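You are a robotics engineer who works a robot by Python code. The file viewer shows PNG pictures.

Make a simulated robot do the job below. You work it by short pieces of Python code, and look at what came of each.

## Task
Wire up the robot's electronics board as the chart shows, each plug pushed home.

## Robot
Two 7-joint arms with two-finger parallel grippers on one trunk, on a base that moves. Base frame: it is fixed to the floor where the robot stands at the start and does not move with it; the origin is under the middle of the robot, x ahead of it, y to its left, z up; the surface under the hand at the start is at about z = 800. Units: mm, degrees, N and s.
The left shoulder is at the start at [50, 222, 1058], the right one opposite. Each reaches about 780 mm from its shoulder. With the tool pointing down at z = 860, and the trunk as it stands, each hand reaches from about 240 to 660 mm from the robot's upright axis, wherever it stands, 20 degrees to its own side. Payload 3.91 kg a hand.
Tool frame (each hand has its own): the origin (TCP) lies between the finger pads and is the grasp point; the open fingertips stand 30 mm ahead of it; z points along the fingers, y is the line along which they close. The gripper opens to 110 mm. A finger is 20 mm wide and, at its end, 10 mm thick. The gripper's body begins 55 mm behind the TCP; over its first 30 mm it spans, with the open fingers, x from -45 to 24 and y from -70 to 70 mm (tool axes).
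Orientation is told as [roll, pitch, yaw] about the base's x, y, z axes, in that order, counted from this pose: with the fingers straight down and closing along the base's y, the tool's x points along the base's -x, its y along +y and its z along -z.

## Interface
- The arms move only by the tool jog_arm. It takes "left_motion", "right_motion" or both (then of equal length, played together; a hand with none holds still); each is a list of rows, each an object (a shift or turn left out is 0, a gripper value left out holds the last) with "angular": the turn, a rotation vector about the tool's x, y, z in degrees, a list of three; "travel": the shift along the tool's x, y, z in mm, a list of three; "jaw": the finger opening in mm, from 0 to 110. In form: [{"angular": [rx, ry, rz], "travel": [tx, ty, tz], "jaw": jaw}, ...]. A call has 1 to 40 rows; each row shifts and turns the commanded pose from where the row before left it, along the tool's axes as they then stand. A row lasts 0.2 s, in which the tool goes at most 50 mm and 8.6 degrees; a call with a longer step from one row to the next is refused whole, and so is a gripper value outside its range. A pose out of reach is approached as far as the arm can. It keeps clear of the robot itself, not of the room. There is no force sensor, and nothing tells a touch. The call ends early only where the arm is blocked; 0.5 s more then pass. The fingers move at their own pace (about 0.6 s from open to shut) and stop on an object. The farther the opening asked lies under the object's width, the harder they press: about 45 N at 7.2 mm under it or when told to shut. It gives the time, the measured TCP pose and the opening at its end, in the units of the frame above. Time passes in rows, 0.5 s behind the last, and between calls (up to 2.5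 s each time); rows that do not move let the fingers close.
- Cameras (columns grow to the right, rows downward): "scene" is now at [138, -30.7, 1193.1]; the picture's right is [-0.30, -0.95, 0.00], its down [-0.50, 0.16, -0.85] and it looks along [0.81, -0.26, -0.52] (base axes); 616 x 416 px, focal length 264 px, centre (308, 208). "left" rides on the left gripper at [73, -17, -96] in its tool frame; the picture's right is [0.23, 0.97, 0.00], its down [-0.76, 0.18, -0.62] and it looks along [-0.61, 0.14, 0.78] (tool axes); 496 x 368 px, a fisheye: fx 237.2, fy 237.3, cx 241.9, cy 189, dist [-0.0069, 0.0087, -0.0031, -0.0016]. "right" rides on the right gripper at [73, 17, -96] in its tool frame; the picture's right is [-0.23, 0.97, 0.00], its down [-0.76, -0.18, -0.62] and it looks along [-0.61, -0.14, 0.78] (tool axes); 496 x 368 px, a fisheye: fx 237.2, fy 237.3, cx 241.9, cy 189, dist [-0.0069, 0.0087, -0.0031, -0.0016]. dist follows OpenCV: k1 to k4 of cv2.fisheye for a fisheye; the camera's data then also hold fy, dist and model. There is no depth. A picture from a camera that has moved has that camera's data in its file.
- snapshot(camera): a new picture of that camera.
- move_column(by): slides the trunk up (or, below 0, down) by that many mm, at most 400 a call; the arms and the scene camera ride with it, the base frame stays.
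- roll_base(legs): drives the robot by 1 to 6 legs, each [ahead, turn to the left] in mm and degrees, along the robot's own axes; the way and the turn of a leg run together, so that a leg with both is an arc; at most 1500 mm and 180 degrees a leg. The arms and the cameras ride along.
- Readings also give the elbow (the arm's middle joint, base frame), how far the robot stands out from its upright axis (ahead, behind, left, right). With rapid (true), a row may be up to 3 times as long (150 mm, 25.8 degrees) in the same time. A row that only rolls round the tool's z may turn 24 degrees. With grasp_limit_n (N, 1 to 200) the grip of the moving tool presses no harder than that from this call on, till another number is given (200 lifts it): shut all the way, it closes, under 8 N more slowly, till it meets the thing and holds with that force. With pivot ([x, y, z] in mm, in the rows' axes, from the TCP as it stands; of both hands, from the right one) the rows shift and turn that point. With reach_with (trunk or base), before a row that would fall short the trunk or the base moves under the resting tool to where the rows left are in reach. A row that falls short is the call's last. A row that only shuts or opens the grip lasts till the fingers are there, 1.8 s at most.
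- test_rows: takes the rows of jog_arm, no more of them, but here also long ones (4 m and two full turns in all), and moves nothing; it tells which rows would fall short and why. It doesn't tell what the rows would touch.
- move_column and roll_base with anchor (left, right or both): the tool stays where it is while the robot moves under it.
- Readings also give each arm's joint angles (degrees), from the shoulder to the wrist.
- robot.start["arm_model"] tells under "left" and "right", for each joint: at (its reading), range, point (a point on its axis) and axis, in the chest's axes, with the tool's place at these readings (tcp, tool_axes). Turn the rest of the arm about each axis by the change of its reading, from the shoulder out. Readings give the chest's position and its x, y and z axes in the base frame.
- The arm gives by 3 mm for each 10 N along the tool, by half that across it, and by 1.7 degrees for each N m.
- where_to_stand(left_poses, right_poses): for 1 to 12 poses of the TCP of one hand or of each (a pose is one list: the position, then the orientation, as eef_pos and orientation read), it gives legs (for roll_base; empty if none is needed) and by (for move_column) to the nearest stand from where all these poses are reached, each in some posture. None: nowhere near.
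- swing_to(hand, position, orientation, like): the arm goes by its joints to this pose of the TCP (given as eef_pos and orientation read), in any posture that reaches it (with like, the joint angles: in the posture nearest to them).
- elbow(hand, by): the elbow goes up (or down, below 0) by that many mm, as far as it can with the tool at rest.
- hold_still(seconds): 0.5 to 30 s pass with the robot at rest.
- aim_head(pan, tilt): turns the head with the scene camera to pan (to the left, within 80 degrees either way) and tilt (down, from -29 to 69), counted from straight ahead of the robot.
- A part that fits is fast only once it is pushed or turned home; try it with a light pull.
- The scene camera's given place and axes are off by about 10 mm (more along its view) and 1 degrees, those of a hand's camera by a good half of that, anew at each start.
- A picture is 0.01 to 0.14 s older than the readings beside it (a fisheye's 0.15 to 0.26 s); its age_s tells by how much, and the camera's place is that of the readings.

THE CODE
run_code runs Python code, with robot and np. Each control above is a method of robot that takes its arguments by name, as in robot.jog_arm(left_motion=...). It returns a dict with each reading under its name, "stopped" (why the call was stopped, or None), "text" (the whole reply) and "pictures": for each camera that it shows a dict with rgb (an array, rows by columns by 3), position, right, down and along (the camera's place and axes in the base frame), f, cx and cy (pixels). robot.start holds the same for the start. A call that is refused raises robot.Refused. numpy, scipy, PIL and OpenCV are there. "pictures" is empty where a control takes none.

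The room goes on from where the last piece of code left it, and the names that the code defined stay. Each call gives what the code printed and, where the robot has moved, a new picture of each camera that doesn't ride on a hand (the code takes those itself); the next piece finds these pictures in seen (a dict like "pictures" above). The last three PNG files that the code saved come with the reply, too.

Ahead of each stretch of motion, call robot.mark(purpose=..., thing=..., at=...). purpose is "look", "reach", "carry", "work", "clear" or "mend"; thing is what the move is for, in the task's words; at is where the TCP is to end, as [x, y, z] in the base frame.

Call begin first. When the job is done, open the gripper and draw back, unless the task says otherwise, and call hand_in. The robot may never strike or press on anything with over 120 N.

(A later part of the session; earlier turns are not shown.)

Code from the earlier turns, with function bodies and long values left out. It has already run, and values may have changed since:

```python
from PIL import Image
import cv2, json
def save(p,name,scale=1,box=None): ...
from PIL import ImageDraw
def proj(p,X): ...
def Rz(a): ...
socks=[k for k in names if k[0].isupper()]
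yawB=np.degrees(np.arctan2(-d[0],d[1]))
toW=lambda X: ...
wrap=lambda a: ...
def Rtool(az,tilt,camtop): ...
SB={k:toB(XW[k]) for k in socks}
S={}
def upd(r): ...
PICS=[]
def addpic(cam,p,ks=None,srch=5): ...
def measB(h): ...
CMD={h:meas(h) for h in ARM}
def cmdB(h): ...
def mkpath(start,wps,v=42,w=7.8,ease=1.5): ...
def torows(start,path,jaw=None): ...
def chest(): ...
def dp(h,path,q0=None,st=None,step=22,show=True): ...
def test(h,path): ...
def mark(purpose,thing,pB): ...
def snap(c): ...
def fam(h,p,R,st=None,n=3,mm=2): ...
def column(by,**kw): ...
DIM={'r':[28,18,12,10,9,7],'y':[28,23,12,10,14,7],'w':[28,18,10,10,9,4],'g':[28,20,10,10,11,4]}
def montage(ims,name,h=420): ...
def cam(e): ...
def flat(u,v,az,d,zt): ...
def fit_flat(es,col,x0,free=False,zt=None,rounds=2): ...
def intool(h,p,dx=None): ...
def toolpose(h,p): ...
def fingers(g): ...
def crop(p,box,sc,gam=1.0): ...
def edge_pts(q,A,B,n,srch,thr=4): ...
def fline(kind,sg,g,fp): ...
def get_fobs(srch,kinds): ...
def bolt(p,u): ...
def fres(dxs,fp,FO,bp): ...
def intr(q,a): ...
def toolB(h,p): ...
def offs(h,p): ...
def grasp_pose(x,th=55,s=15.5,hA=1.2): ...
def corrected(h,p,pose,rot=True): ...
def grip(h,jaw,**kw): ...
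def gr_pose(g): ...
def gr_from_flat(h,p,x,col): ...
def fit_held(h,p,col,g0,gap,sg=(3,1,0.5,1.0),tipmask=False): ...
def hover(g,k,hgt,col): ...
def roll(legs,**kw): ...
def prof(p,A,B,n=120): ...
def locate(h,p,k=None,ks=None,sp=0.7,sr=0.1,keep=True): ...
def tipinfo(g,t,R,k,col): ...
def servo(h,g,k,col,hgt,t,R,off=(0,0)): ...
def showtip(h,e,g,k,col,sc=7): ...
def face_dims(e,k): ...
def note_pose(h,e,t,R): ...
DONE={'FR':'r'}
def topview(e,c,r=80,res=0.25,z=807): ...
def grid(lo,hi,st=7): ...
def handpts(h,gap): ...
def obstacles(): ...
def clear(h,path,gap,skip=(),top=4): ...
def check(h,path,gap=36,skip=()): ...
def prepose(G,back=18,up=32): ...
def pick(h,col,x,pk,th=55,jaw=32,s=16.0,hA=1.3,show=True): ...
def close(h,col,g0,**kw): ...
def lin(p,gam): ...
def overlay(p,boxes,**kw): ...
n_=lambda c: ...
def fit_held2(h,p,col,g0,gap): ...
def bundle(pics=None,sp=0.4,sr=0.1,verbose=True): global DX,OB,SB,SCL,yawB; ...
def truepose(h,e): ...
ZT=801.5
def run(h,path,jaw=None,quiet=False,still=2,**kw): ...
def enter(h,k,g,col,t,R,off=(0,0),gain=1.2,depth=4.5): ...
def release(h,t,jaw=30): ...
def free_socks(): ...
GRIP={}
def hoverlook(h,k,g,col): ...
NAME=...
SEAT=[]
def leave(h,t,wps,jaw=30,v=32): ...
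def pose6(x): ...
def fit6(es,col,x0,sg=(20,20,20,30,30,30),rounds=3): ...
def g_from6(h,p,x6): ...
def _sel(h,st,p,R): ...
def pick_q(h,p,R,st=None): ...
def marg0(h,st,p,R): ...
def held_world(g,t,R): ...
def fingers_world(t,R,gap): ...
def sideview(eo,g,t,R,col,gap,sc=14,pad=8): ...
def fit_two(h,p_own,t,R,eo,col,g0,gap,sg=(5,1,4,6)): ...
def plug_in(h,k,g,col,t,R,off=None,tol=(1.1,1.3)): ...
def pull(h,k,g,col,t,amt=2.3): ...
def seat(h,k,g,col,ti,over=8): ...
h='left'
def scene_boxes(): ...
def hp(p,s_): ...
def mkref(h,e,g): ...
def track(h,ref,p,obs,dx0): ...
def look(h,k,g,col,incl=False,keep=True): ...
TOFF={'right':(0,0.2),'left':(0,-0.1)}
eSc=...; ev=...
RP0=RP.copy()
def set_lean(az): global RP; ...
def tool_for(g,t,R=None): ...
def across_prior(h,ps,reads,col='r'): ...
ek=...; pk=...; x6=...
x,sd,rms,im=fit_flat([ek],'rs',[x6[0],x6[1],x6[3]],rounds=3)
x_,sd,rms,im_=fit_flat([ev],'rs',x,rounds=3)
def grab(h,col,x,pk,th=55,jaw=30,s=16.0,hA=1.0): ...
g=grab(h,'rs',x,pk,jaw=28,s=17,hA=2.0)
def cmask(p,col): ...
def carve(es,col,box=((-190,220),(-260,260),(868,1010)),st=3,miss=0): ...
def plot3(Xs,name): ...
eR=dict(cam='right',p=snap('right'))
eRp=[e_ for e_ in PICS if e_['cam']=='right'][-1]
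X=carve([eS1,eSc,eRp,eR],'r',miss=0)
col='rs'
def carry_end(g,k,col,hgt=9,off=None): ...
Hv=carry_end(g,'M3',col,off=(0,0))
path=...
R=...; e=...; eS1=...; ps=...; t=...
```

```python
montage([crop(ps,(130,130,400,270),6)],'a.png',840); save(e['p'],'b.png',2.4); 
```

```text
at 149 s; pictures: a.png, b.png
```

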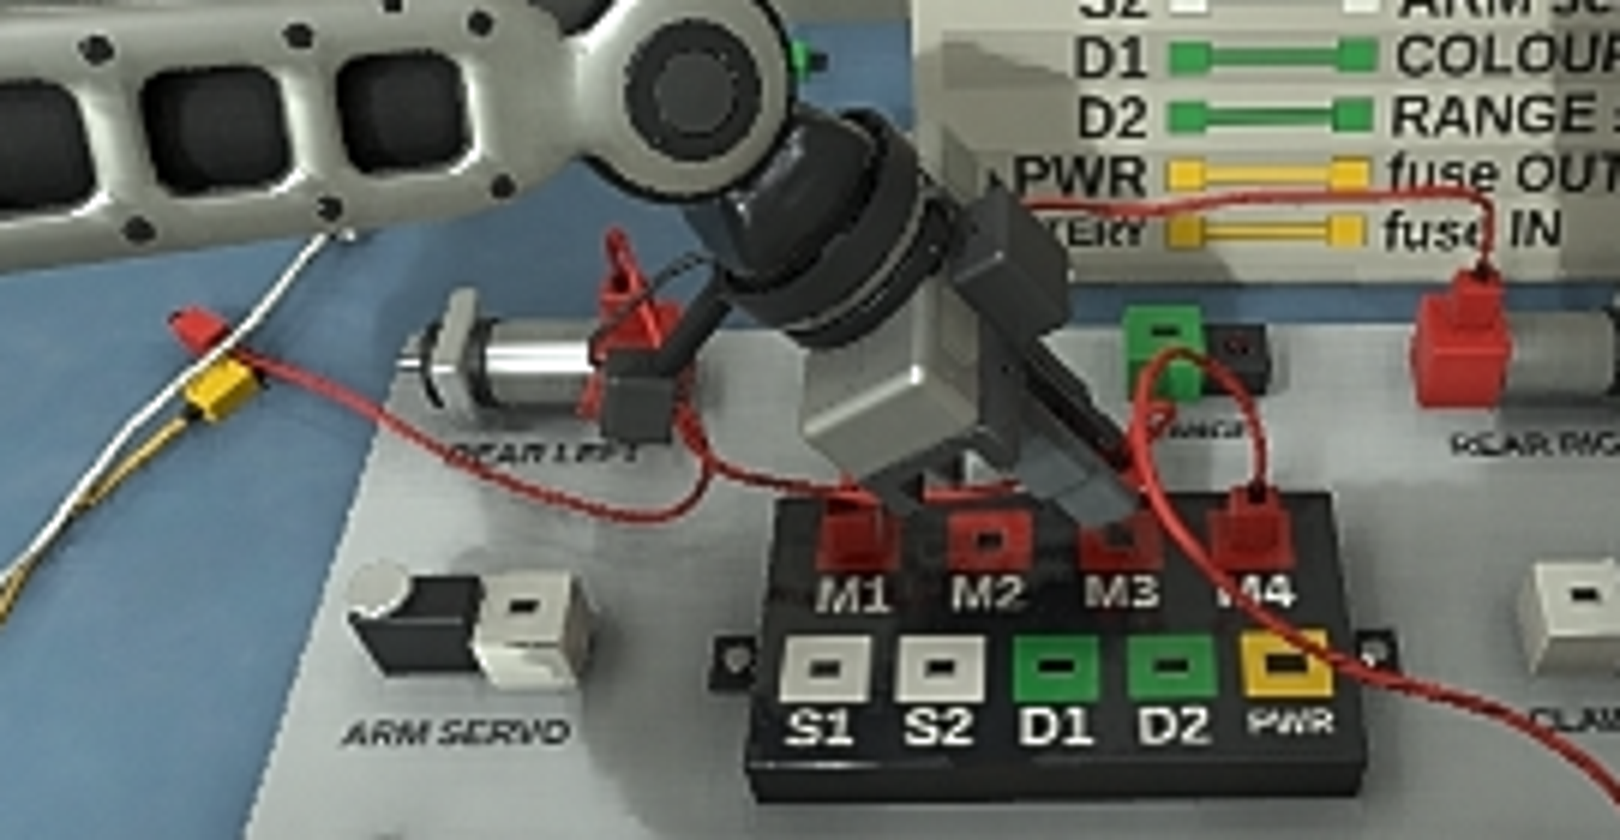

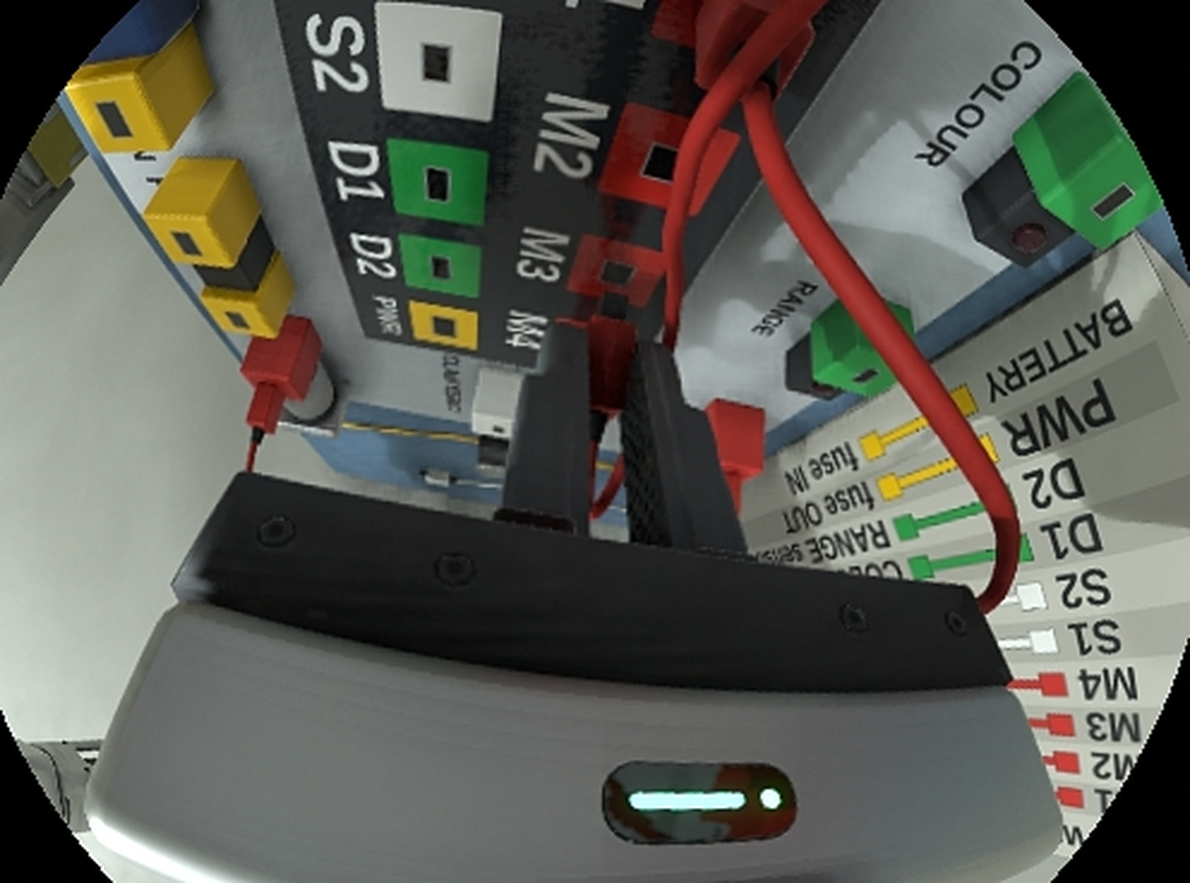

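```python
CN={'r':'red','y':'yellow','w':'white','g':'green'}
def plug_in(h,k,g,col,t,R,off=None,tol=(1.1,1.2)):
    off=np.array(TOFF[h] if off is None else off)
    mark('work',CN[col[0]]+' plug into '+NAME.get(k,k),tool_for(g,SB[k])[0])
    ti,_=tipinfo(g,t,R,k,col); ok=False; e=[e_ for e_ in PICS if e_['cam']==h][-1]
    if ti[2]>4:
        p_,R_=servo(h,g,k,col,2.3,t,R,off)
        run(h,[(p_+[0,0,3.5],R_),(p_+[0,0,1],R_),(p_,R_)],quiet=True)
        e,t,R,ti=look(h,k,g,col)
    for n in range(3):
        er=off-ti[:2]
        if (np.abs(er)<tol).all() or ti[2]<0.5: break
        pc_,Rc=cmdB(h); run(h,[(pc_+np.r_[er,min(0,1.8-ti[2])*0.5],Rc)],quiet=True)
        e,t,R,ti=look(h,k,g,col)
    ims=showtip(h,e,g,k,col)[1:]
    if np.abs(ti[:2]-off).max()<1.7 and ti[2]>-0.3:
        e,t,R,ti=enter(h,k,g,col,t,R,off,gain=0.8); ims.append(showtip(h,e,g,k,col)[0])
        if ti[2]<-1.2:
            e,t,R,ti=seat(h,k,g,col,ti); ims.append(showtip(h,e,g,k,col)[1]); SEAT.append((h,k,ti.round(2)))
            if ti[2]<-7.0:
                e,t,R,ti2=pull(h,k,g,col,t); ims.append(showtip(h,e,g,k,col)[0]); ok=ti2[2]-ti[2]<0.45
    montage(ims,'a.png',340); print('OK' if ok else 'NOT HOME')
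    if ok: DONE[k]=col
    return ok,e,t,R
g[0]=36.6; g[1]=0.3
ok,e,t,R=plug_in(h,'M3',g,col,t,R,off=(0,0))
```

```text
tip [ 0.03 -0.49  1.77] rot [-0.1 -0.  -0.2] n 9 trk 0.91 lag [-0.1  1.6  3.1]
 tip [ 0.24 -0.58 -1.98] rot [-0.3 -0.1 -0.1] n 9 trk 0.87 lag [0.  1.3 5.6]
 tip [ 0.65 -1.07 -2.13] rot [-1.  -0.4 -0.1] n 8 trk 0.88 lag [ 0.2  1.3 14.4]
NOT HOME
at 152 s; pictures: scene, a.png
```

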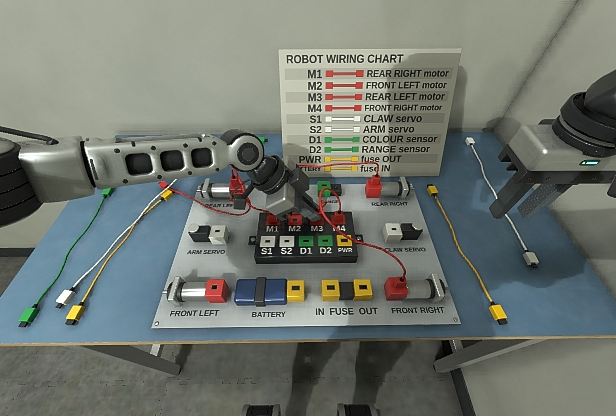

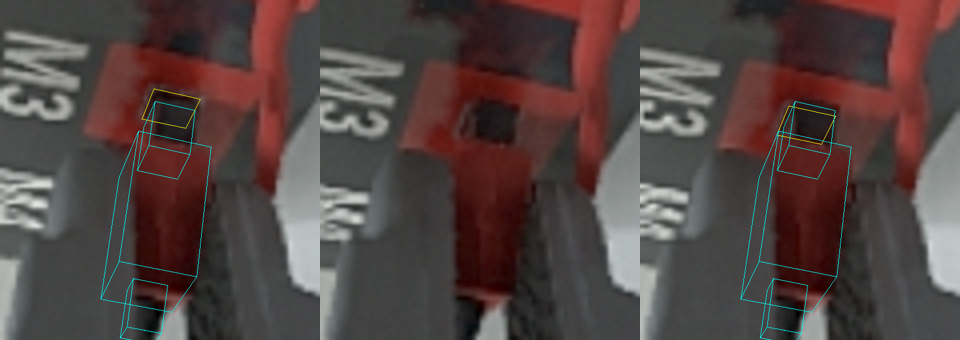

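```python
mark('mend','red plug into M3',t+[0,0,10])
pc_,Rc=cmdB(h); run(h,[(pc_+[0,0,8],Rc),(pc_+[0,0,16],Rc),(pc_+[0,0,22],Rc)],quiet=True)
e,t,R,ti=look(h,'M3',g,col); eOwn=e
pv_=np.array([-120,-35,950.]); Rv_=Rtool(5,25,False)
path=mkpath(cmdB('right'),[(np.array([-125,-150,1020.]),Rtool(5,12,False)),(pv_,Rv_)])
if check('right',path,70):
    mark('look','red plug above M3, from the side',pv_); run('right',path,jaw=80)
    pr=snap('right'); er,_,_=locate('right',pr,ks=free_socks()); print(list(er['obs']))
    montage([crop(pr,(100,20,400,260),3)]+sideview(er,g,t,R,col,11.7),'a.png',520)
```

```text
tip [-0.56  0.7   7.16] rot [-0.1 -0.1 -0.1] n 9 trk 0.89 lag [-0.8  2.4  2. ]
9 rows; margin 3 | every row is in reach | [('finger', 'fuse', 81.6, 8), ('finger', 'BAT', 81.6, 8), ('finger', 'plugFR', 84.4, 6), ('finger', 'bat', 88.8, 8)]
right at [-120.4  -33.5  948.7] err [-0.4  1.5 -1.3] [-0.1 -0.1  0.4] gap 79.7 q [71, 22, -94, 133, 45, -100, 102] zc 1202.4
['OUT', 'IN', 'BAT', 'FL', 'CLAW', 'PWR', 'D2', 'D1', 'S1', 'M3', 'M2', 'ARM']
at 155 s; pictures: scene, a.png
```

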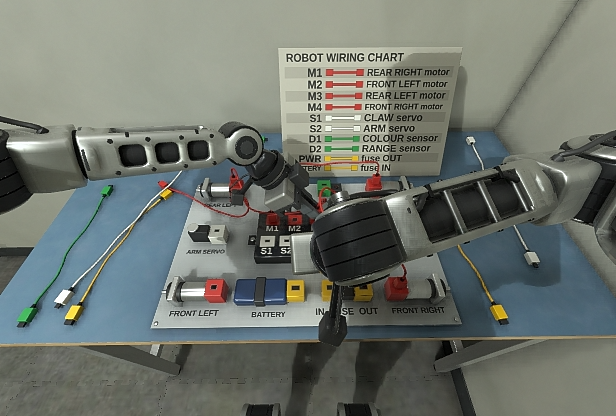

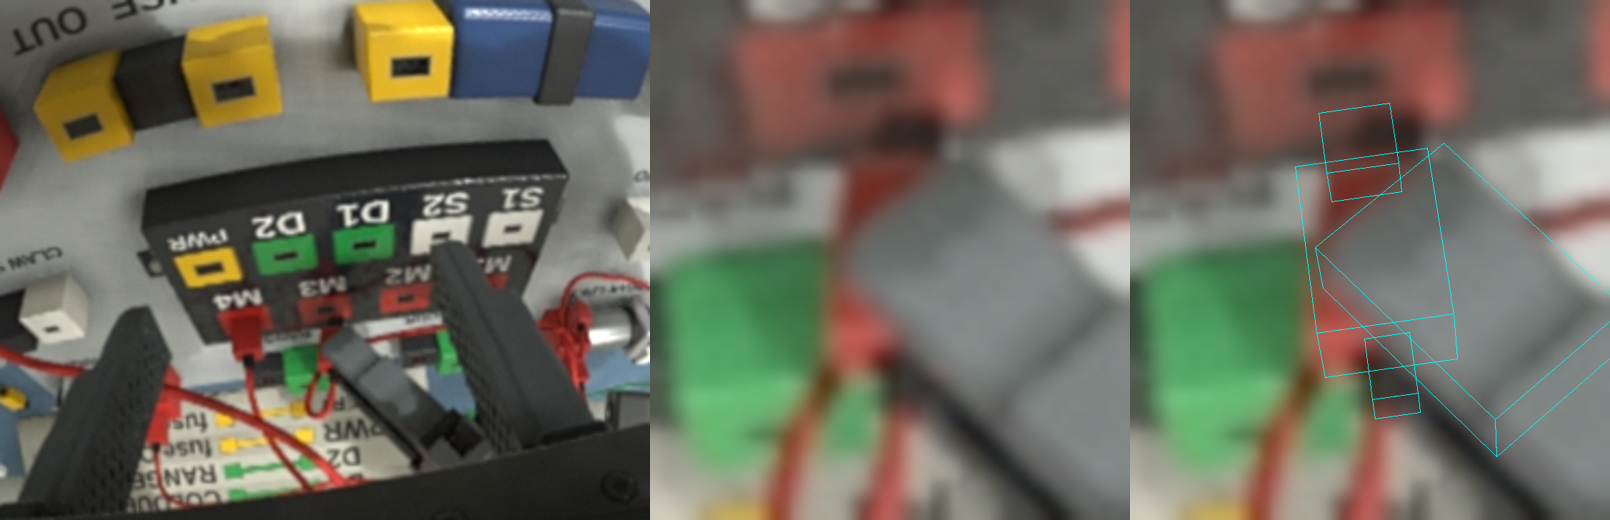

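```python
res_=[]
for p0_,ac in((42,-15.5),(38,-15),(47,-16)):
    gi0=np.array([35,0.3,ac,p0_,55.23]); g2,sd=fit_two(h,eOwn['p'],t,R,er,col,gi0,11.7,sg=(8,1,8,15)); print(g2.round(2),sd.round(2)); res_.append(g2)
g2=res_[0]
def corners(g):
    tg,Rg=gr_pose(g); return {n:((np.array(c)-tg)@Rg).round(1) for n,c in(('B',(10,0,30)),('A',(-10,0,30)),('Bt',(8.5,0,30)))}
print(corners(g2),corners(np.array([33.5,0,-19,54.9,54.9])))
montage([showtip(h,eOwn,g2,'M3',col)[1]]+sideview(er,g2,t,R,col,11.7),'a.png',560)
```

```text
[ 35.73   0.38 -15.59  45.21  55.23] [0.11 0.12 0.13 0.37]
[ 35.72   0.38 -15.57  45.17  55.23] [0.11 0.12 0.13 0.38]
[ 35.72   0.38 -15.58  45.2   55.23] [0.11 0.12 0.13 0.38]
{'B': array([-4.1,  0.4,  7.5]), 'A': array([-18.2,   0.4,  -6.7]), 'Bt': array([-5.2,  0.4,  6.5])} {'B': array([-3.2,  0. ,  9.9]), 'A': array([-14.7,   0. ,  -6.4]), 'Bt': array([-4.1,  0. ,  8.7])}
at 155 s; pictures: a.png
```

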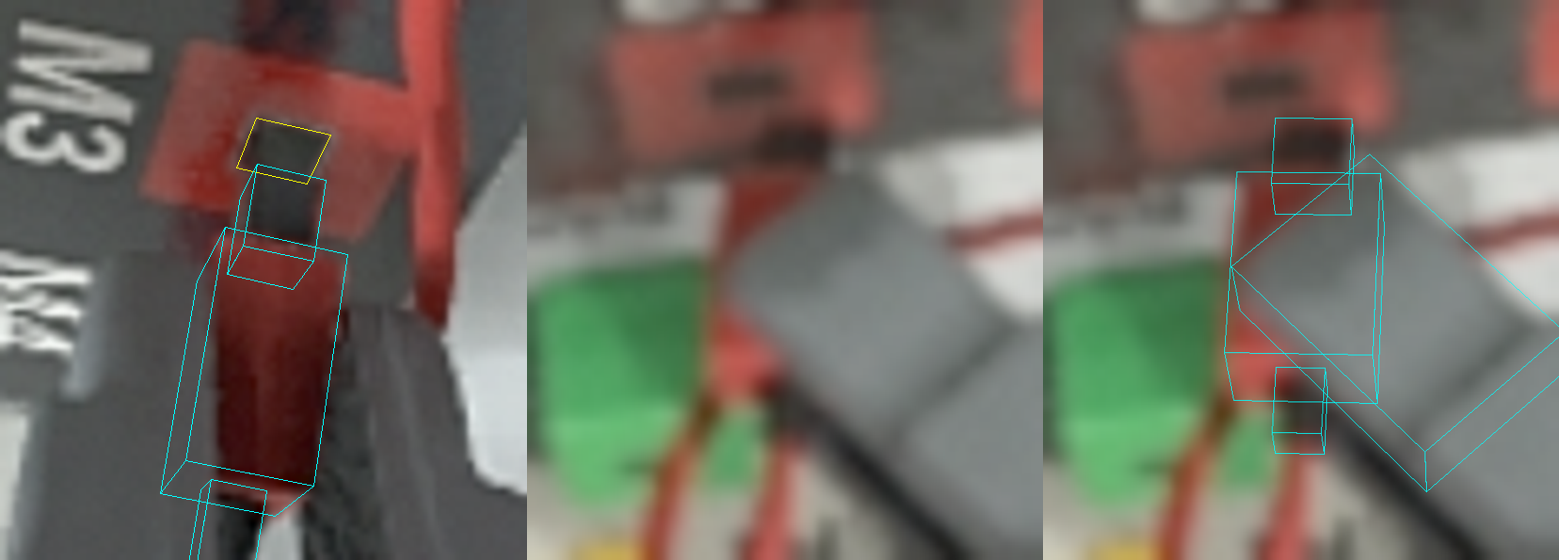

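```python
g=g2.copy(); g[3]=44.6
print(clear(h,[tool_for(g,SB['M3'])],12,top=5))
mark('mend','red plug into M3',tool_for(g,SB['M3'])[0])
tg_=servo(h,g,'M3',col,8,t,R,(0,0))
path=mkpath(cmdB(h),[(tg_[0]+[0,0,3],tg_[1]),tg_],v=10,w=5)
if check(h,path,12):
    run(h,path); e,t,R,ti=look(h,'M3',g,col,incl=True); print(list(e['obs']))
    pr=snap('right'); er,_,_=locate('right',pr,ks=free_socks())
    g2,sd=fit_two(h,e['p'],t,R,er,col,g,11.7); print(g2.round(2),tipinfo(g2,t,R,'M3',col))
    montage([crop(e['p'],(100,0,400,260),2)]+sideview(er,g2,t,R,col,11.7),'a.png',520)
```

```text
[('finger', 'hub', 4.6, 0), ('body', 'plugM1', 25.8, 0), ('cam', 'plugM1', 31.2, 0), ('finger', 'plugM4', 33.5, 0), ('cam', 'hub', 34.9, 0)]
5 rows; margin 51 | every row is in reach | [('finger', 'hub', 19.3, 4), ('finger', 'plugM4', 31.3, 4), ('cam', 'plugM1', 40.2, 4), ('body', 'plugM1', 40.7, 4)]
left at [ 27.1  -3.6 887.6] err [-0.2  0.9  3. ] [ 0.2  0.2 -0. ] gap 11.7 q [67, 31, -92, 86, 106, -40, -52] zc 1202.4
 tip [ 0.23 -0.19  8.37] rot [ 0.2 -0.   0.3] n 9 trk -1 lag [-0.6  2.1  2.5]
['OUT', 'IN', 'CLAW', 'PWR', 'D2', 'D1', 'S2', 'M3', 'RANGE']
[ 35.66   0.35 -15.85  44.83  55.23] (array([ 0.20704099, -0.47090264,  8.48503195]), array([-0.02750563, -0.02460803,  0.25092209]))
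at 157 s; pictures: scene, a.png
```

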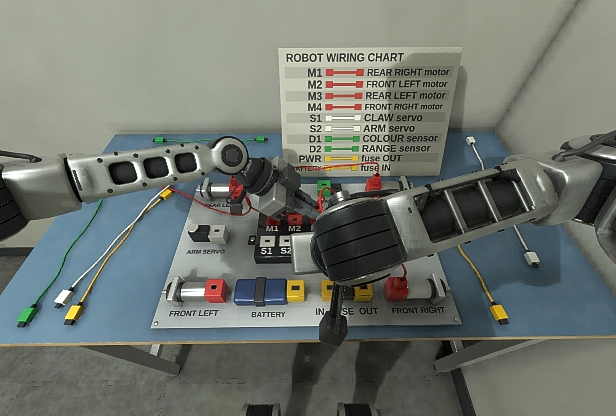

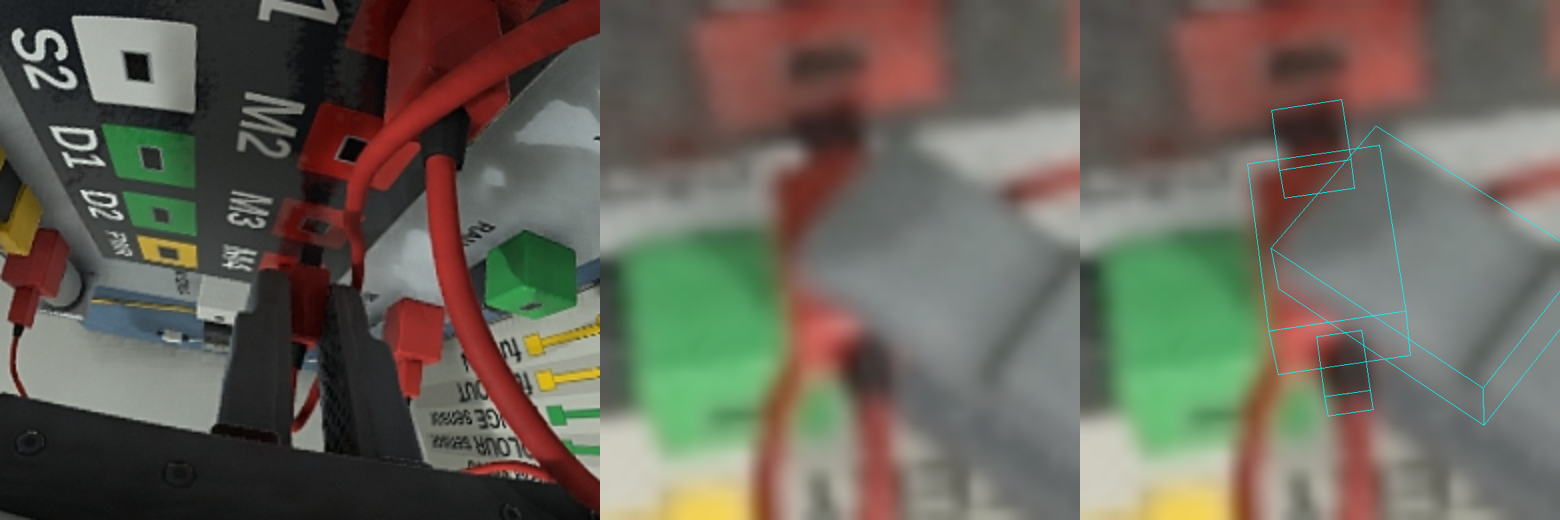

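```python
g=g2
ok,e,t,R=plug_in(h,'M3',g,col,t,R,off=(0,0))
```

```text
tip [ 0.28 -0.78  1.97] rot [-0.2 -0.1  0.3] n 8 trk 0.65 lag [-0.6  1.4  2.1]
 tip [ 0.14 -0.01 -2.28] rot [-0.4  0.2 -0.2] n 8 trk 0.77 lag [-0.1  1.7  4.2]
 tip [ 0.1  -0.26 -9.01] rot [-0.7  0.1 -0.3] n 7 trk 0.65 lag [-0.1  1.7  7.7]
 tip [ 0.29  0.4  -8.3 ] rot [ 0.3  0.3 -0.2] n 5 trk 0.74 lag [ 0.1  1.6 -1.2]
NOT HOME
at 161 s; pictures: scene, a.png
```

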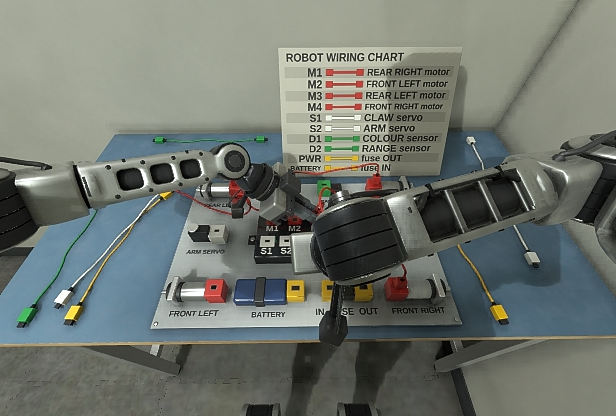

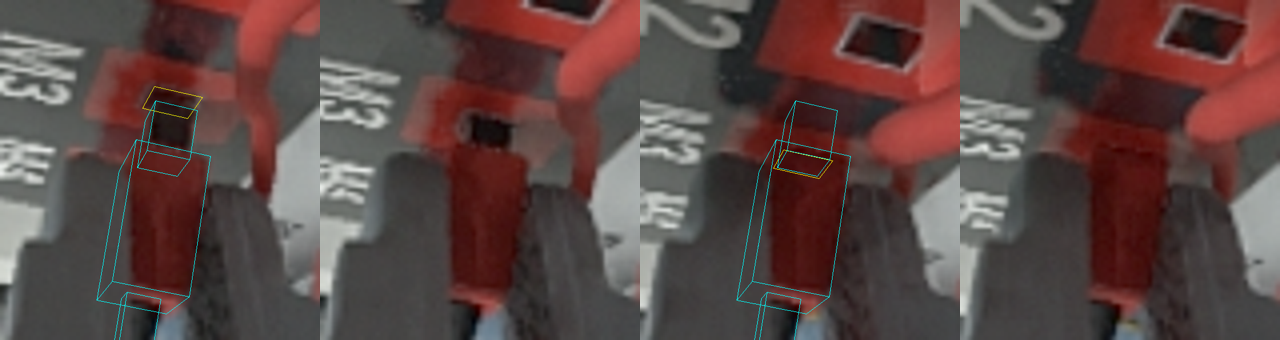

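```python
mark('work','red plug into M3',t-[0,0,1])
pc_,Rc=cmdB(h); run(h,[(pc_+[0,0,-z],Rc) for z in(4,8,10)],quiet=True)
e,t,R,ti=look(h,'M3',g,col); ims=showtip(h,e,g,'M3',col)[:1]
e,t,R,ti2=pull(h,'M3',g,col,t,amt=0.8); ims+=showtip(h,e,g,'M3',col)[:1]
pr=snap('right'); er,_,_=locate('right',pr,ks=free_socks())
montage(ims+sideview(er,g,t,R,col,11.7)[:1],'a.png',450)
```

```text
tip [ 0.16 -0.17 -8.04] rot [-0.8  0.2 -0.3] n 7 trk 0.67 lag [0.  1.8 8.6]
 tip [ 0.1  -0.16 -8.14] rot [ 0.1  0.1 -0. ] n 8 trk 0.7 lag [-0.2  1.2 -0.6]
at 164 s; pictures: scene, a.png
```

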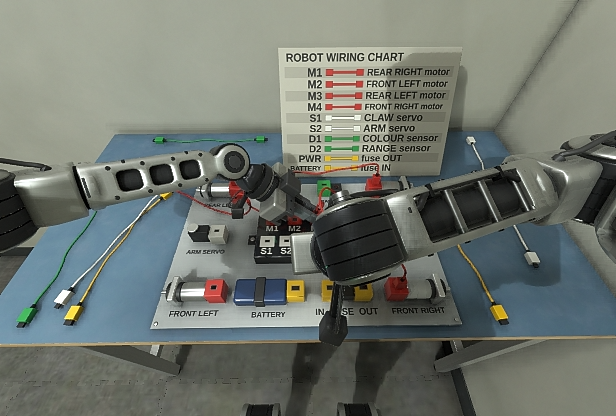

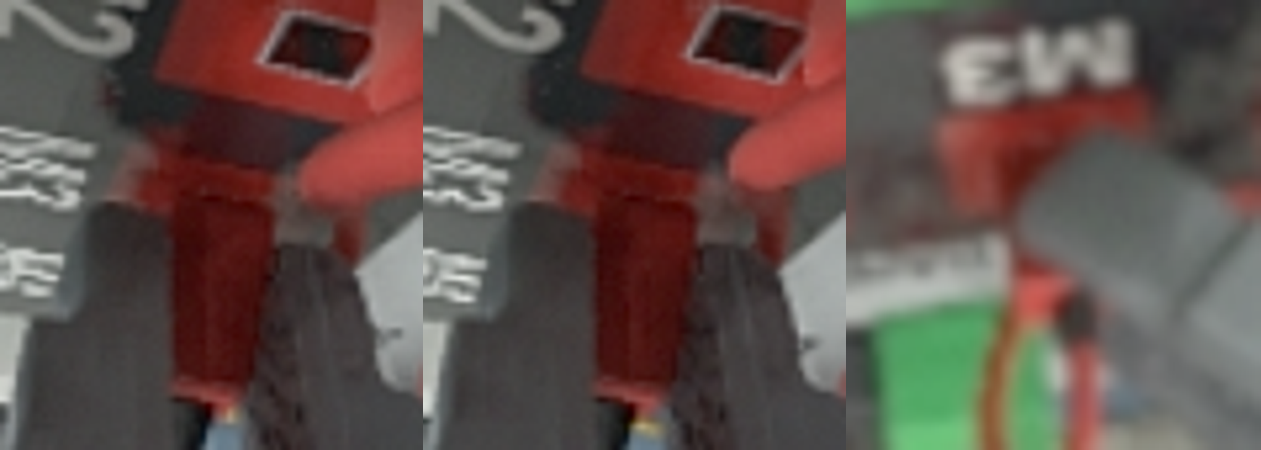

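```python
ls=[e_ for e_ in PICS if e_['cam']=='left'][-4:]
uv=proj(intool(h,ls[0]['p']),gr_pose(g)[0])[0].astype(int)
montage([crop(e_['p'],(uv[0]-20,uv[1]-22,uv[0]+20,uv[1]+48),9,0.6) for e_ in ls],'a.png',630)
for e_ in ls:
    a=np.asarray(e_['p']['rgb']).astype(float)[uv[1]-10:uv[1]+45,uv[0]-5:uv[0]-1].mean(1)
    print(a[:,0].round().astype(int).tolist())
```

```text
[34, 45, 52, 56, 55, 52, 48, 40, 40, 38, 38, 36, 36, 33, 33, 32, 32, 32, 33, 34, 35, 36, 36, 38, 38, 38, 38, 37, 38, 37, 38, 38, 38, 39, 40, 41, 41, 41, 42, 41, 42, 52, 65, 86, 86, 55, 27, 16, 13, 11, 11, 9, 8, 10, 16]
[48, 53, 55, 54, 54, 52, 48, 43, 42, 40, 39, 40, 38, 36, 35, 35, 36, 38, 37, 37, 37, 37, 37, 37, 37, 37, 38, 38, 37, 38, 38, 40, 40, 41, 42, 42, 42, 42, 42, 42, 43, 52, 64, 86, 82, 50, 25, 16, 13, 11, 10, 11, 10, 9, 15]
[52, 56, 55, 54, 52, 51, 48, 41, 41, 39, 39, 39, 38, 36, 34, 34, 33, 34, 35, 36, 37, 38, 38, 38, 38, 38, 38, 38, 38, 38, 38, 38, 40, 41, 40, 42, 42, 42, 42, 42, 43, 52, 66, 86, 86, 54, 27, 16, 13, 11, 11, 10, 8, 10, 17]
[53, 56, 56, 55, 54, 52, 48, 42, 42, 41, 40, 39, 39, 36, 35, 34, 33, 34, 36, 38, 39, 38, 38, 38, 39, 38, 39, 38, 38, 38, 39, 39, 40, 40, 41, 41, 42, 42, 41, 41, 42, 52, 67, 90, 90, 56, 28, 16, 13, 11, 13, 11, 9, 10, 15]
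at 164 s; pictures: a.png
```

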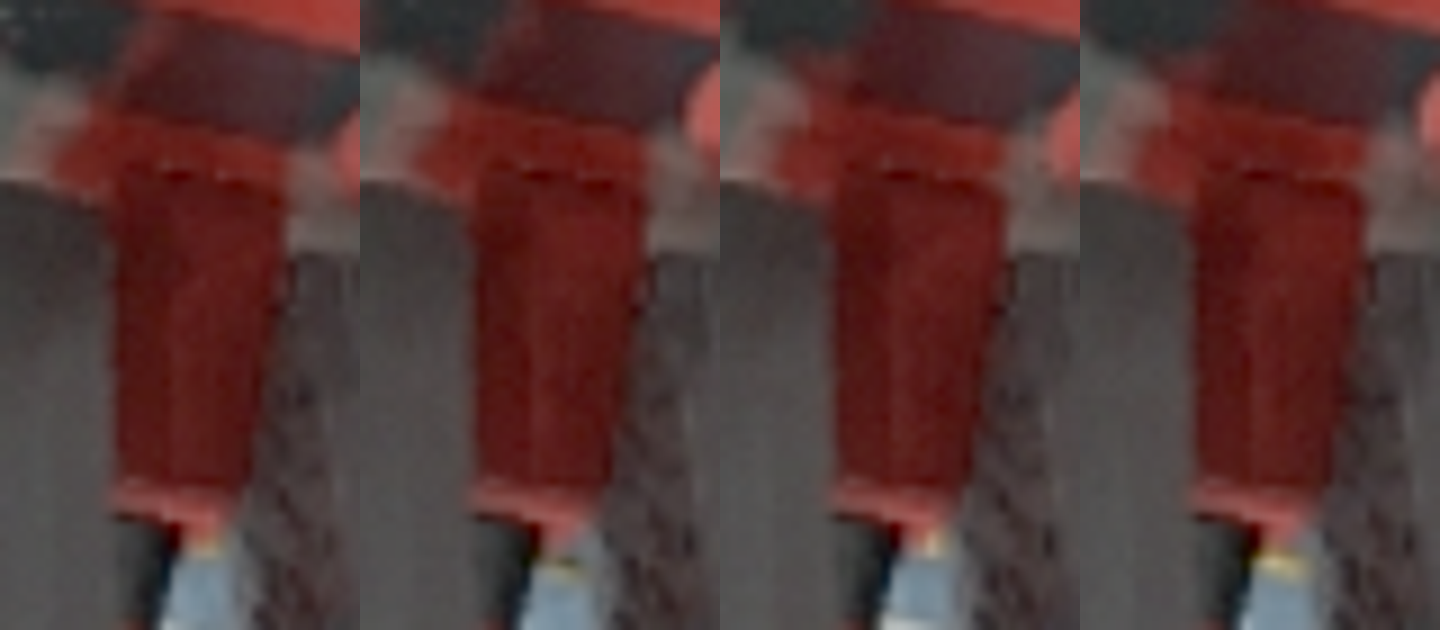

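```python
mark('mend','red plug into M3',t+[0,0,12])
for i in range(6):
    pc_,Rc=cmdB(h); run(h,[(pc_+[0,0,1.3],Rc)],quiet=True,still=1)
    e,t,R,ti=look(h,'M3',g,col)
    if ti[2]>-6.5: break
```

```text
tip [ 0.08 -0.19 -8.13] rot [ 0.1  0.1 -0. ] n 8 trk 0.69 lag [-0.3  1.2 -1.8]
 tip [ 0.25  0.34 -6.85] rot [0.3 0.1 0. ] n 7 trk 0.76 lag [-0.1  1.6 -1.8]
 tip [ 0.28  0.34 -2.02] rot [0.1 0.1 0. ] n 6 trk 0.88 lag [-0.1  1.7  1.6]
at 165 s; pictures: scene
```

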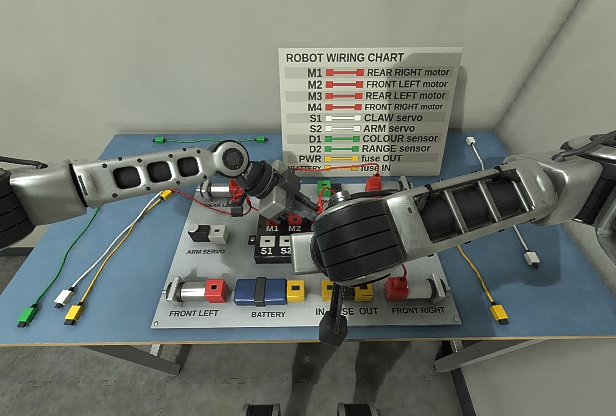

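```python
pc_,Rc=cmdB(h); run(h,[(pc_+[0,0,3],Rc),(pc_+[0,0,6],Rc)],quiet=True)
e,t,R,ti=look(h,'M3',g,col); free=(t-cmdB(h)[0])[2]
mark('work','red plug into M3',t-[0,0,12])
e,t,R,ti=enter(h,'M3',g,col,t,R,(0.1,0),gain=0.8)
if ti[2]<-1.2:
    e,t,R,ti=seat(h,'M3',g,col,ti,over=free+9); z0=ti[2]; ims=showtip(h,e,g,'M3',col)[:1]
    e,t,R,ti=pull(h,'M3',g,col,t,amt=2.5-free); ims+=showtip(h,e,g,'M3',col)[:1]
    montage(ims,'a.png',400)
```

```text
tip [-0.59 -0.49  4.2 ] rot [-0.3  0.2 -0.1] n 8 trk 0.78 lag [-0.8  1.2  1.7]
 tip [ 0.16  0.01 -2.28] rot [-0.5  0.2 -0.2] n 8 trk 0.76 lag [-0.6  1.4  3.9]
 tip [ 0.14 -0.21 -9.02] rot [-0.9  0.2 -0.4] n 7 trk 0.65 lag [-0.5  1.5 10.4]
 tip [ 0.29  0.27 -8.85] rot [-0.   0.2 -0.1] n 6 trk 0.72 lag [-0.5  1.3 -0.2]
at 170 s; pictures: scene, a.png
```

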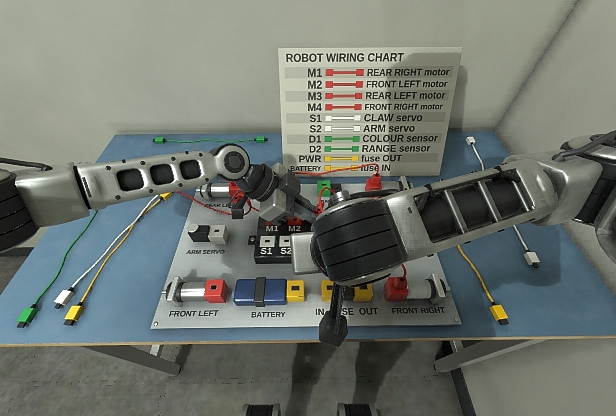

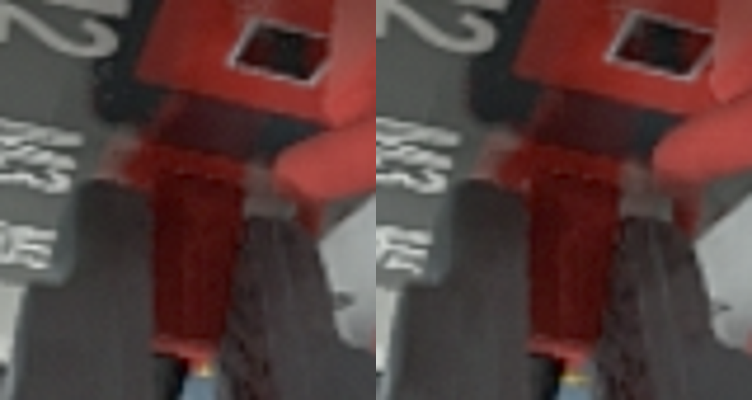

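```python
DONE['M3']='r'; FREE={'left':free,'right':0}
def release(h,t,jaw=30):
    pc_,Rc=cmdB(h); n=(np.array([pc_[0],pc_[1],t[2]-FREE[h]-0.5]),Rc)
    r=upd(robot.jog_arm(**{h+'_motion':torows(cmdB(h),[n,n])+[{'jaw':float(jaw)}]})); CMD[h]=(toW(n[0]),Rz(yawB)@Rc)
def plug_in(h,k,g,col,t,R,off=None,tol=(1.1,1.2)):
    off=np.array(TOFF[h] if off is None else off)
    mark('work',CN[col[0]]+' plug into '+NAME.get(k,k),tool_for(g,SB[k])[0])
    ti,_=tipinfo(g,t,R,k,col); ok=False; e=[e_ for e_ in PICS if e_['cam']==h][-1]
    if ti[2]>4:
        p_,R_=servo(h,g,k,col,2.3,t,R,off)
        run(h,[(p_+[0,0,3.5],R_),(p_+[0,0,1],R_),(p_,R_)],quiet=True)
        e,t,R,ti=look(h,k,g,col)
    for n in range(3):
        er=off-ti[:2]
        if (np.abs(er)<tol).all() or ti[2]<0.5: break
        pc_,Rc=cmdB(h); run(h,[(pc_+np.r_[er,min(0,1.8-ti[2])*0.5],Rc)],quiet=True)
        e,t,R,ti=look(h,k,g,col)
    ims=showtip(h,e,g,k,col)[1:]; FREE[h]=fr=(t-cmdB(h)[0])[2]
    if np.abs(ti[:2]-off).max()<1.7 and ti[2]>-0.3:
        e,t,R,ti=enter(h,k,g,col,t,R,off,gain=0.8); ims.append(showtip(h,e,g,k,col)[0])
        if ti[2]<-1.2:
            e,t,R,ti=seat(h,k,g,col,ti,over=fr+8); ims.append(showtip(h,e,g,k,col)[1]); SEAT.append((h,k,ti.round(2)))
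            if ti[2]<-7.0:
                e,t,R,ti2=pull(h,k,g,col,t,amt=2.3-fr); ims.append(showtip(h,e,g,k,col)[0]); ok=ti2[2]-ti[2]<0.4
    montage(ims,'a.png',340); print('OK' if ok else 'NOT HOME')
    if ok: DONE[k]=col[0]
    return ok,e,t,R
mark('clear','red plug in M3',[10,200,1030])
release(h,t,26); p0,Rr=cmdB(h)
path=mkpath(cmdB(h),[(p0+[0,14,20],Rr),(p0+[-3,25,65],Rtool(-90,36,False)),(np.array([10,110,1020.]),Rtool(-90,22,False)),(np.array([10,230,1030.]),Rtool(-90,12,False))],v=28)
if check(h,path,26):
    run(h,path,jaw=None)
    pr=snap('right'); pv=snap(h)
    montage([crop(pr,(200,40,496,280),3),crop(pv,(100,0,496,280),2)],'a.png',620)
```

```text
14 rows; margin 38 | every row is in reach | [('finger', 'plugM3', 6.2, 0), ('finger', 'hub', 10.0, 0), ('body', 'plugM1', 29.8, 0), ('finger', 'plugM1', 38.6, 0)]
left at [  11.6  230.  1032.8] err [1.6 0.  2.8] [ 0.   0.2 -0.2] gap 25.7 q [99, 57, -98, 102, 104, -80, -46] zc 1200.8
at 174 s; pictures: scene, a.png
```

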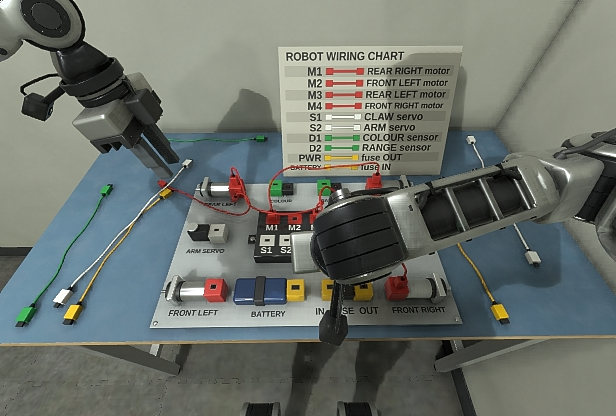

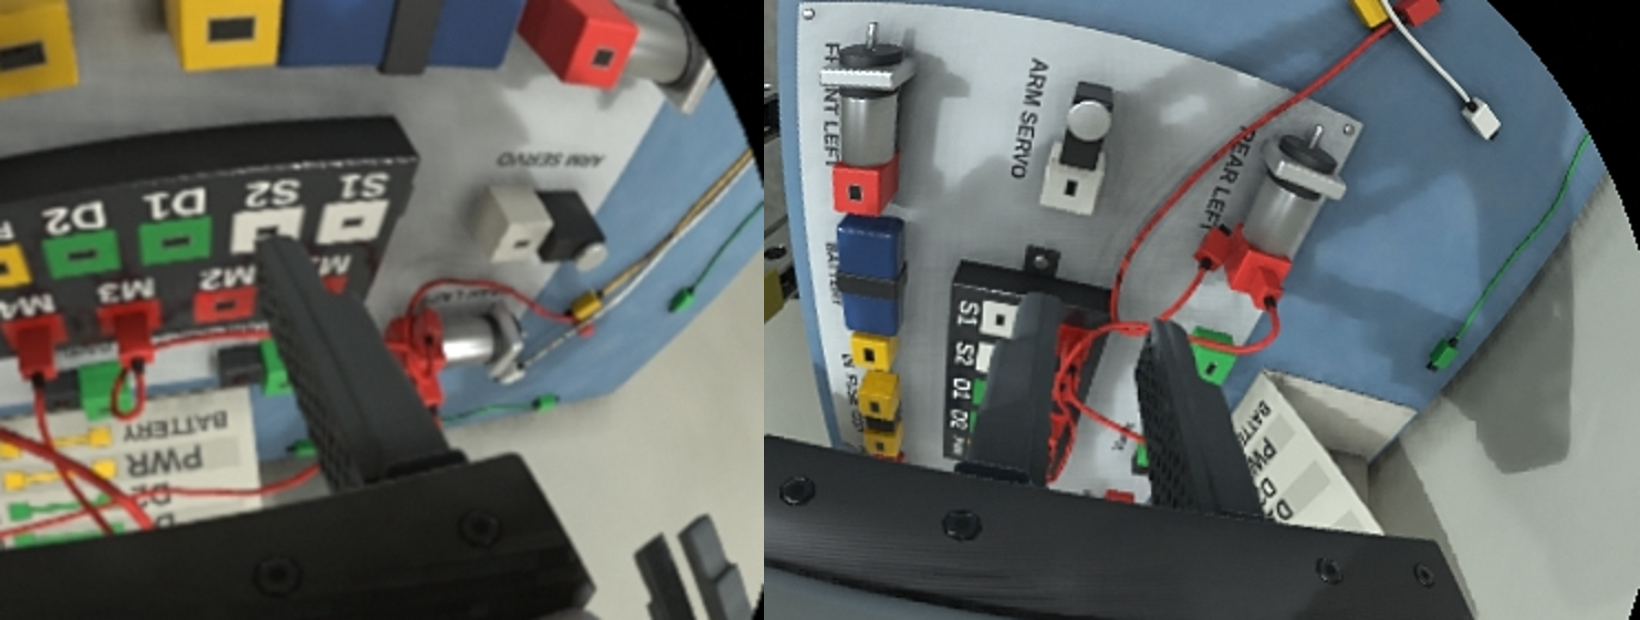

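```python
ps=snap('scene'); eSc=addpic('scene',ps,free_socks()); ev=addpic('left',pv,free_socks())
montage([crop(pv,(220,80,360,220),6,0.8),crop(ps,(190,150,320,240),9,0.8)],'a.png',760)
montage([topview(eSc,(130,400),150,0.5),topview(ev,(130,330),150,0.5)],'b.png',600)
```

```text
at 174 s; pictures: a.png, b.png
```

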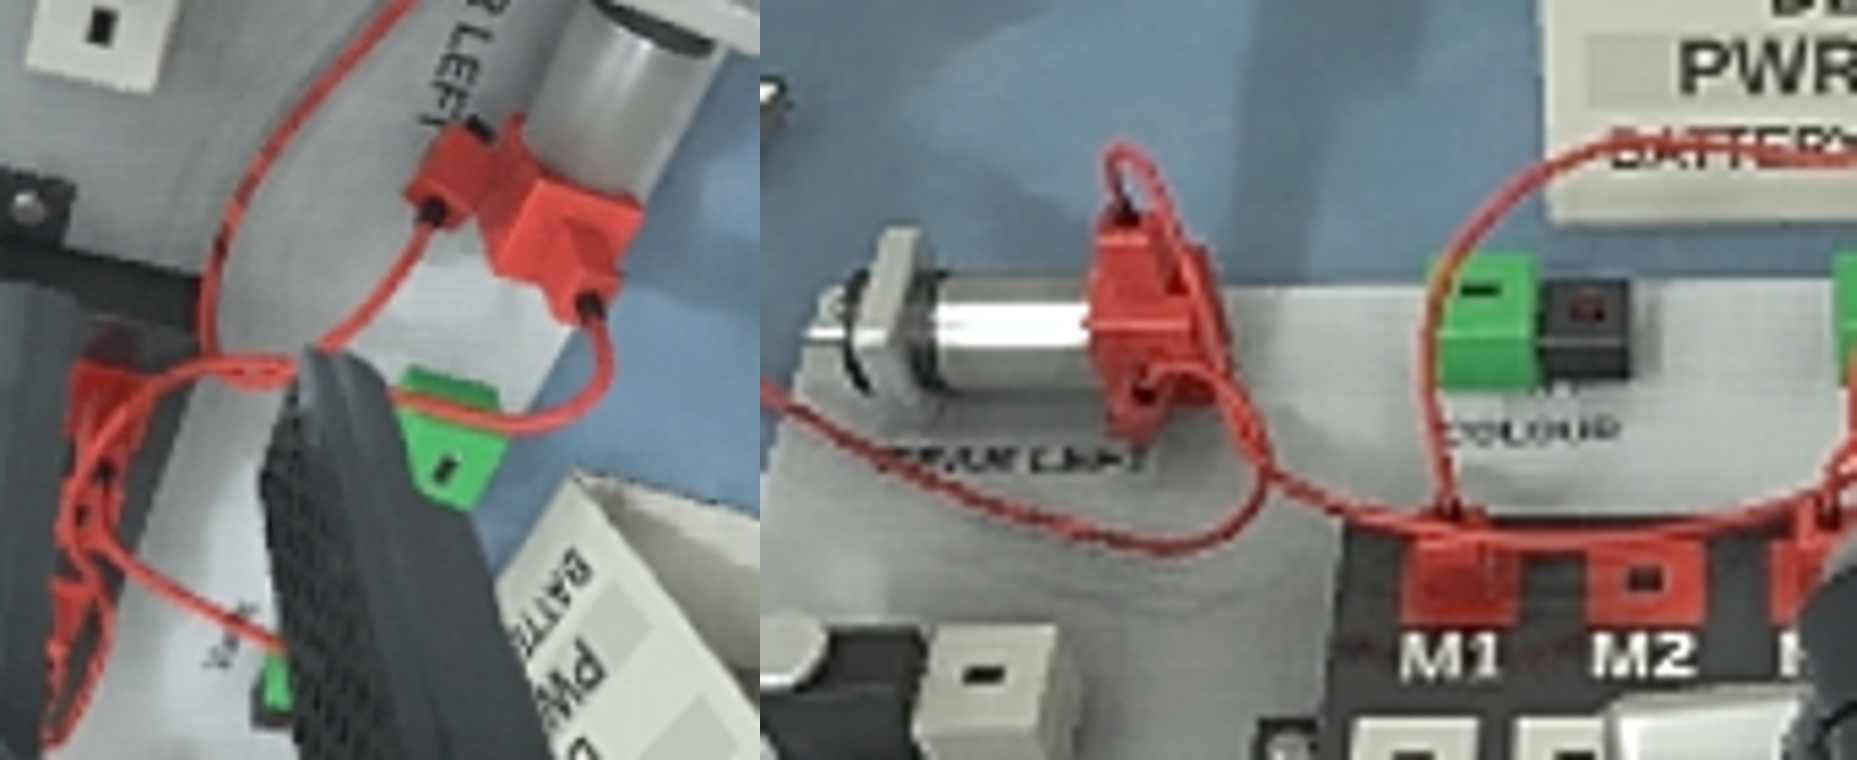

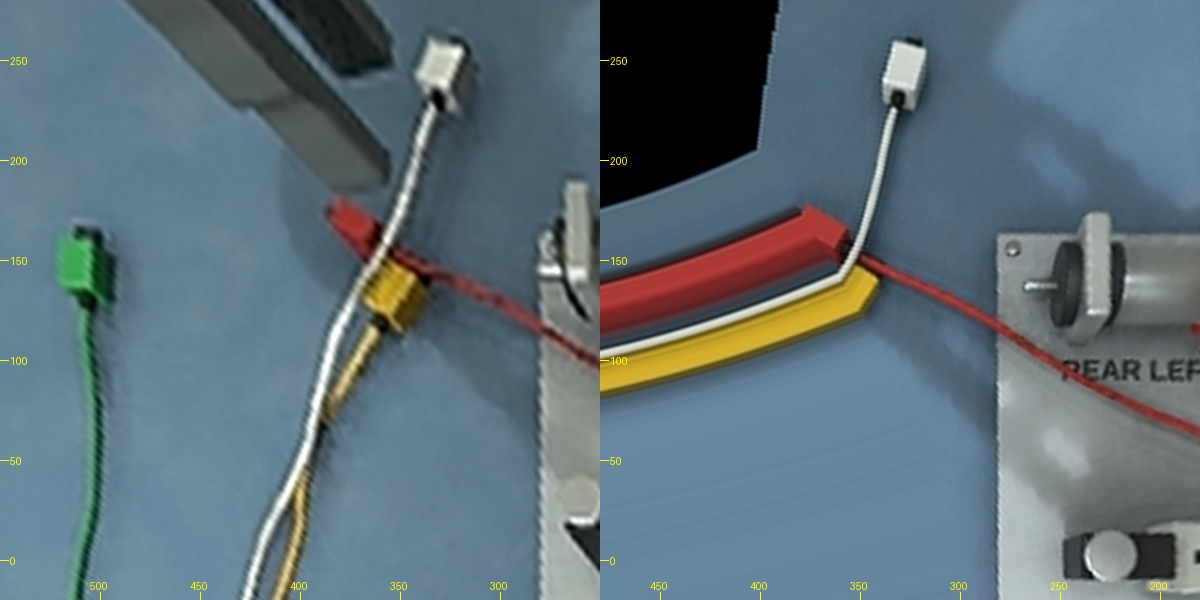

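```python
x6,sd,ims=fit6([ev,eSc],'w',[256,324,ZT+6,-12,0,0]); print(x6.round(1),sd.round(1))
x=np.array([x6[0],x6[1],x6[3]]); G=grasp_pose(x,52); Pre=prepose(G); print(clear(h,[G],30),marg0(h,chest(),*G))
set_lean(180); gt=np.array([34.5,0,-20.5,52,52]); Hv=tool_for(gt,SB['ARM']); print('ARM lean 180',marg0(h,chest(),*Hv),clear(h,[Hv],16))
mid=(np.array([110,310,1010.]),Rz(-140)@Rtool(0,0,False))
path=mkpath(cmdB(h),[mid,(Pre[0]+[-15,0,40],Rtool(x[2],42,True)),Pre])
print(check(h,path,40))
```

```text
[254.8 324.6 803.5 -15.3   5.6  -0.2] [0.2 0.1 0.2 0.3 0.3 0.6]
[('finger', 'table', 2.2, 0), ('body', 'RLm', 15.2, 0), ('body', 'board', 24.7, 0), ('body', 'table', 27.0, 0)] 28
ARM lean 180 16 [('finger', 'ARMm', -4.6, 0), ('cam', 'plugRL', 18.3, 0), ('cam', 'RLb', 33.1, 0), ('finger', 'board', 37.4, 0)]
dp: broken at 17 of 19
19 rows; margin -98 | left hand would fall short: row 19 (row 19: joint 7 at its end (1 is at the shoulder); short by 15.0 mm and 3.0 degrees; another posture of the arm reaches the last pose; with reach_with the robot looks for a place from which the  | [('body', 'RLm', 24.5, 18), ('finger', 'table', 34.2, 18), ('body', 'RLb', 36.4, 18), ('finger', 'board', 51.5, 18)]
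False
at 174 s; pictures: scene
```

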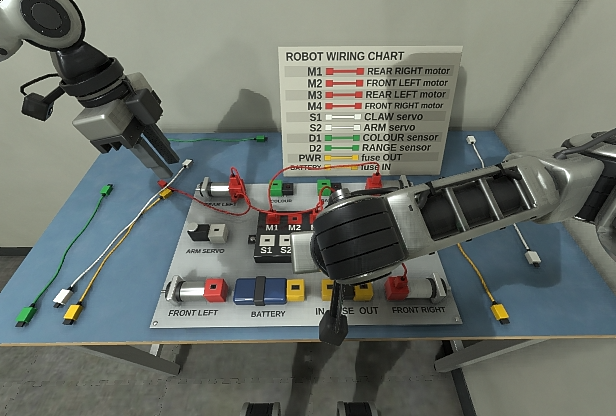

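```python
print(S['left_joint angles'])
for nm,(p_,R_) in(('pick',G),('pre',Pre),('ARM180',Hv),('ARM0',tool_for(gt,SB['ARM'],RP0))):
    print(nm); fam('left',p_,R_)
for az in(-15,-5,5):
    G_=grasp_pose((x[0],x[1],az),52); Pre_=prepose(G_)
    path=mkpath(cmdB(h),[(np.array([120,300,1000.]),Rz(-150)@Rtool(0,0,False)),(Pre_[0]+[-15,0,45],Rtool(az+12,38,True)),Pre_,G_]); print(az,dp(h,path)[0],test(h,path)[:150])
```

```text
[99.1, 56.9, -98.3, 101.9, 103.5, -80.2, -46.2]
pick
  br 0 psi 44.0 292.0 best 28 [39, 7, 25, 49, 30, -49, 125] el [-186, 263, 982]
  br 0 psi 304.0 324.0 best 21 [75, 36, -126, 49, -137, -6, 65] el [-146, 384, 1127]
  br 1 psi 44.0 88.0 best 19 [76, -3, 127, 49, 144, 47, -109] el [-98, 221, 1117]
  br 1 psi 152.0 324.0 best 28 [36, 18, 0, 49, -134, 42, -42] el [-201, 311, 984]
pre
  br 0 psi 40.0 256.0 best 34 [35, 13, 12, 58, 36, -52, 138] el [-203, 291, 975]
  br 0 psi 292.0 300.0 best 21 [78, 43, -119, 58, 143, -3, 139] el [-161, 409, 1144]
  br 0 psi 308.0 320.0 best 18 [82, 41, -129, 58, -127, -3, 56] el [-152, 402, 1157]
  br 1 psi 40.0 92.0 best 16 [83, -5, 130, 58, 141, 50, -111] el [-91, 211, 1150]
  br 1 psi 156.0 320.0 best 37 [36, 30, -21, 58, -125, 39, -25] el [-214, 362, 1001]
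ARM180
  br 0 psi 40.0 48.0 best 4 [89, -18, 142, 47, -141, -91, 167] el [-98, 140, 1182]
  br 0 psi 256.0 320.0 best 16 [80, 18, -114, 47, 119, -98, -155] el [-101, 296, 1145]
  br 1 psi 40.0 48.0 best 4 [89, -18, 142, 47, 39, 91, -13] el [-98, 140, 1182]
  br 1 psi 256.0 320.0 best 20 [85, 16, -127, 47, -50, 94, 23] el [-96, 286, 1162]
ARM0
  br 0 psi 156.0 304.0 best 19 [-7, -3, -5, 125, -6, -80, 3] el [-401, 205, 903]
  br 1 psi 276.0 304.0 best 3 [88, 47, -130, 125, -161, 63, -72] el [-171, 428, 1182]
-15 14.86336872794999 every row is in reach
-5 33.69565622591266 every row is in reach
5 33.69457465688886 every row is in reach
at 174 s; pictures: scene
```

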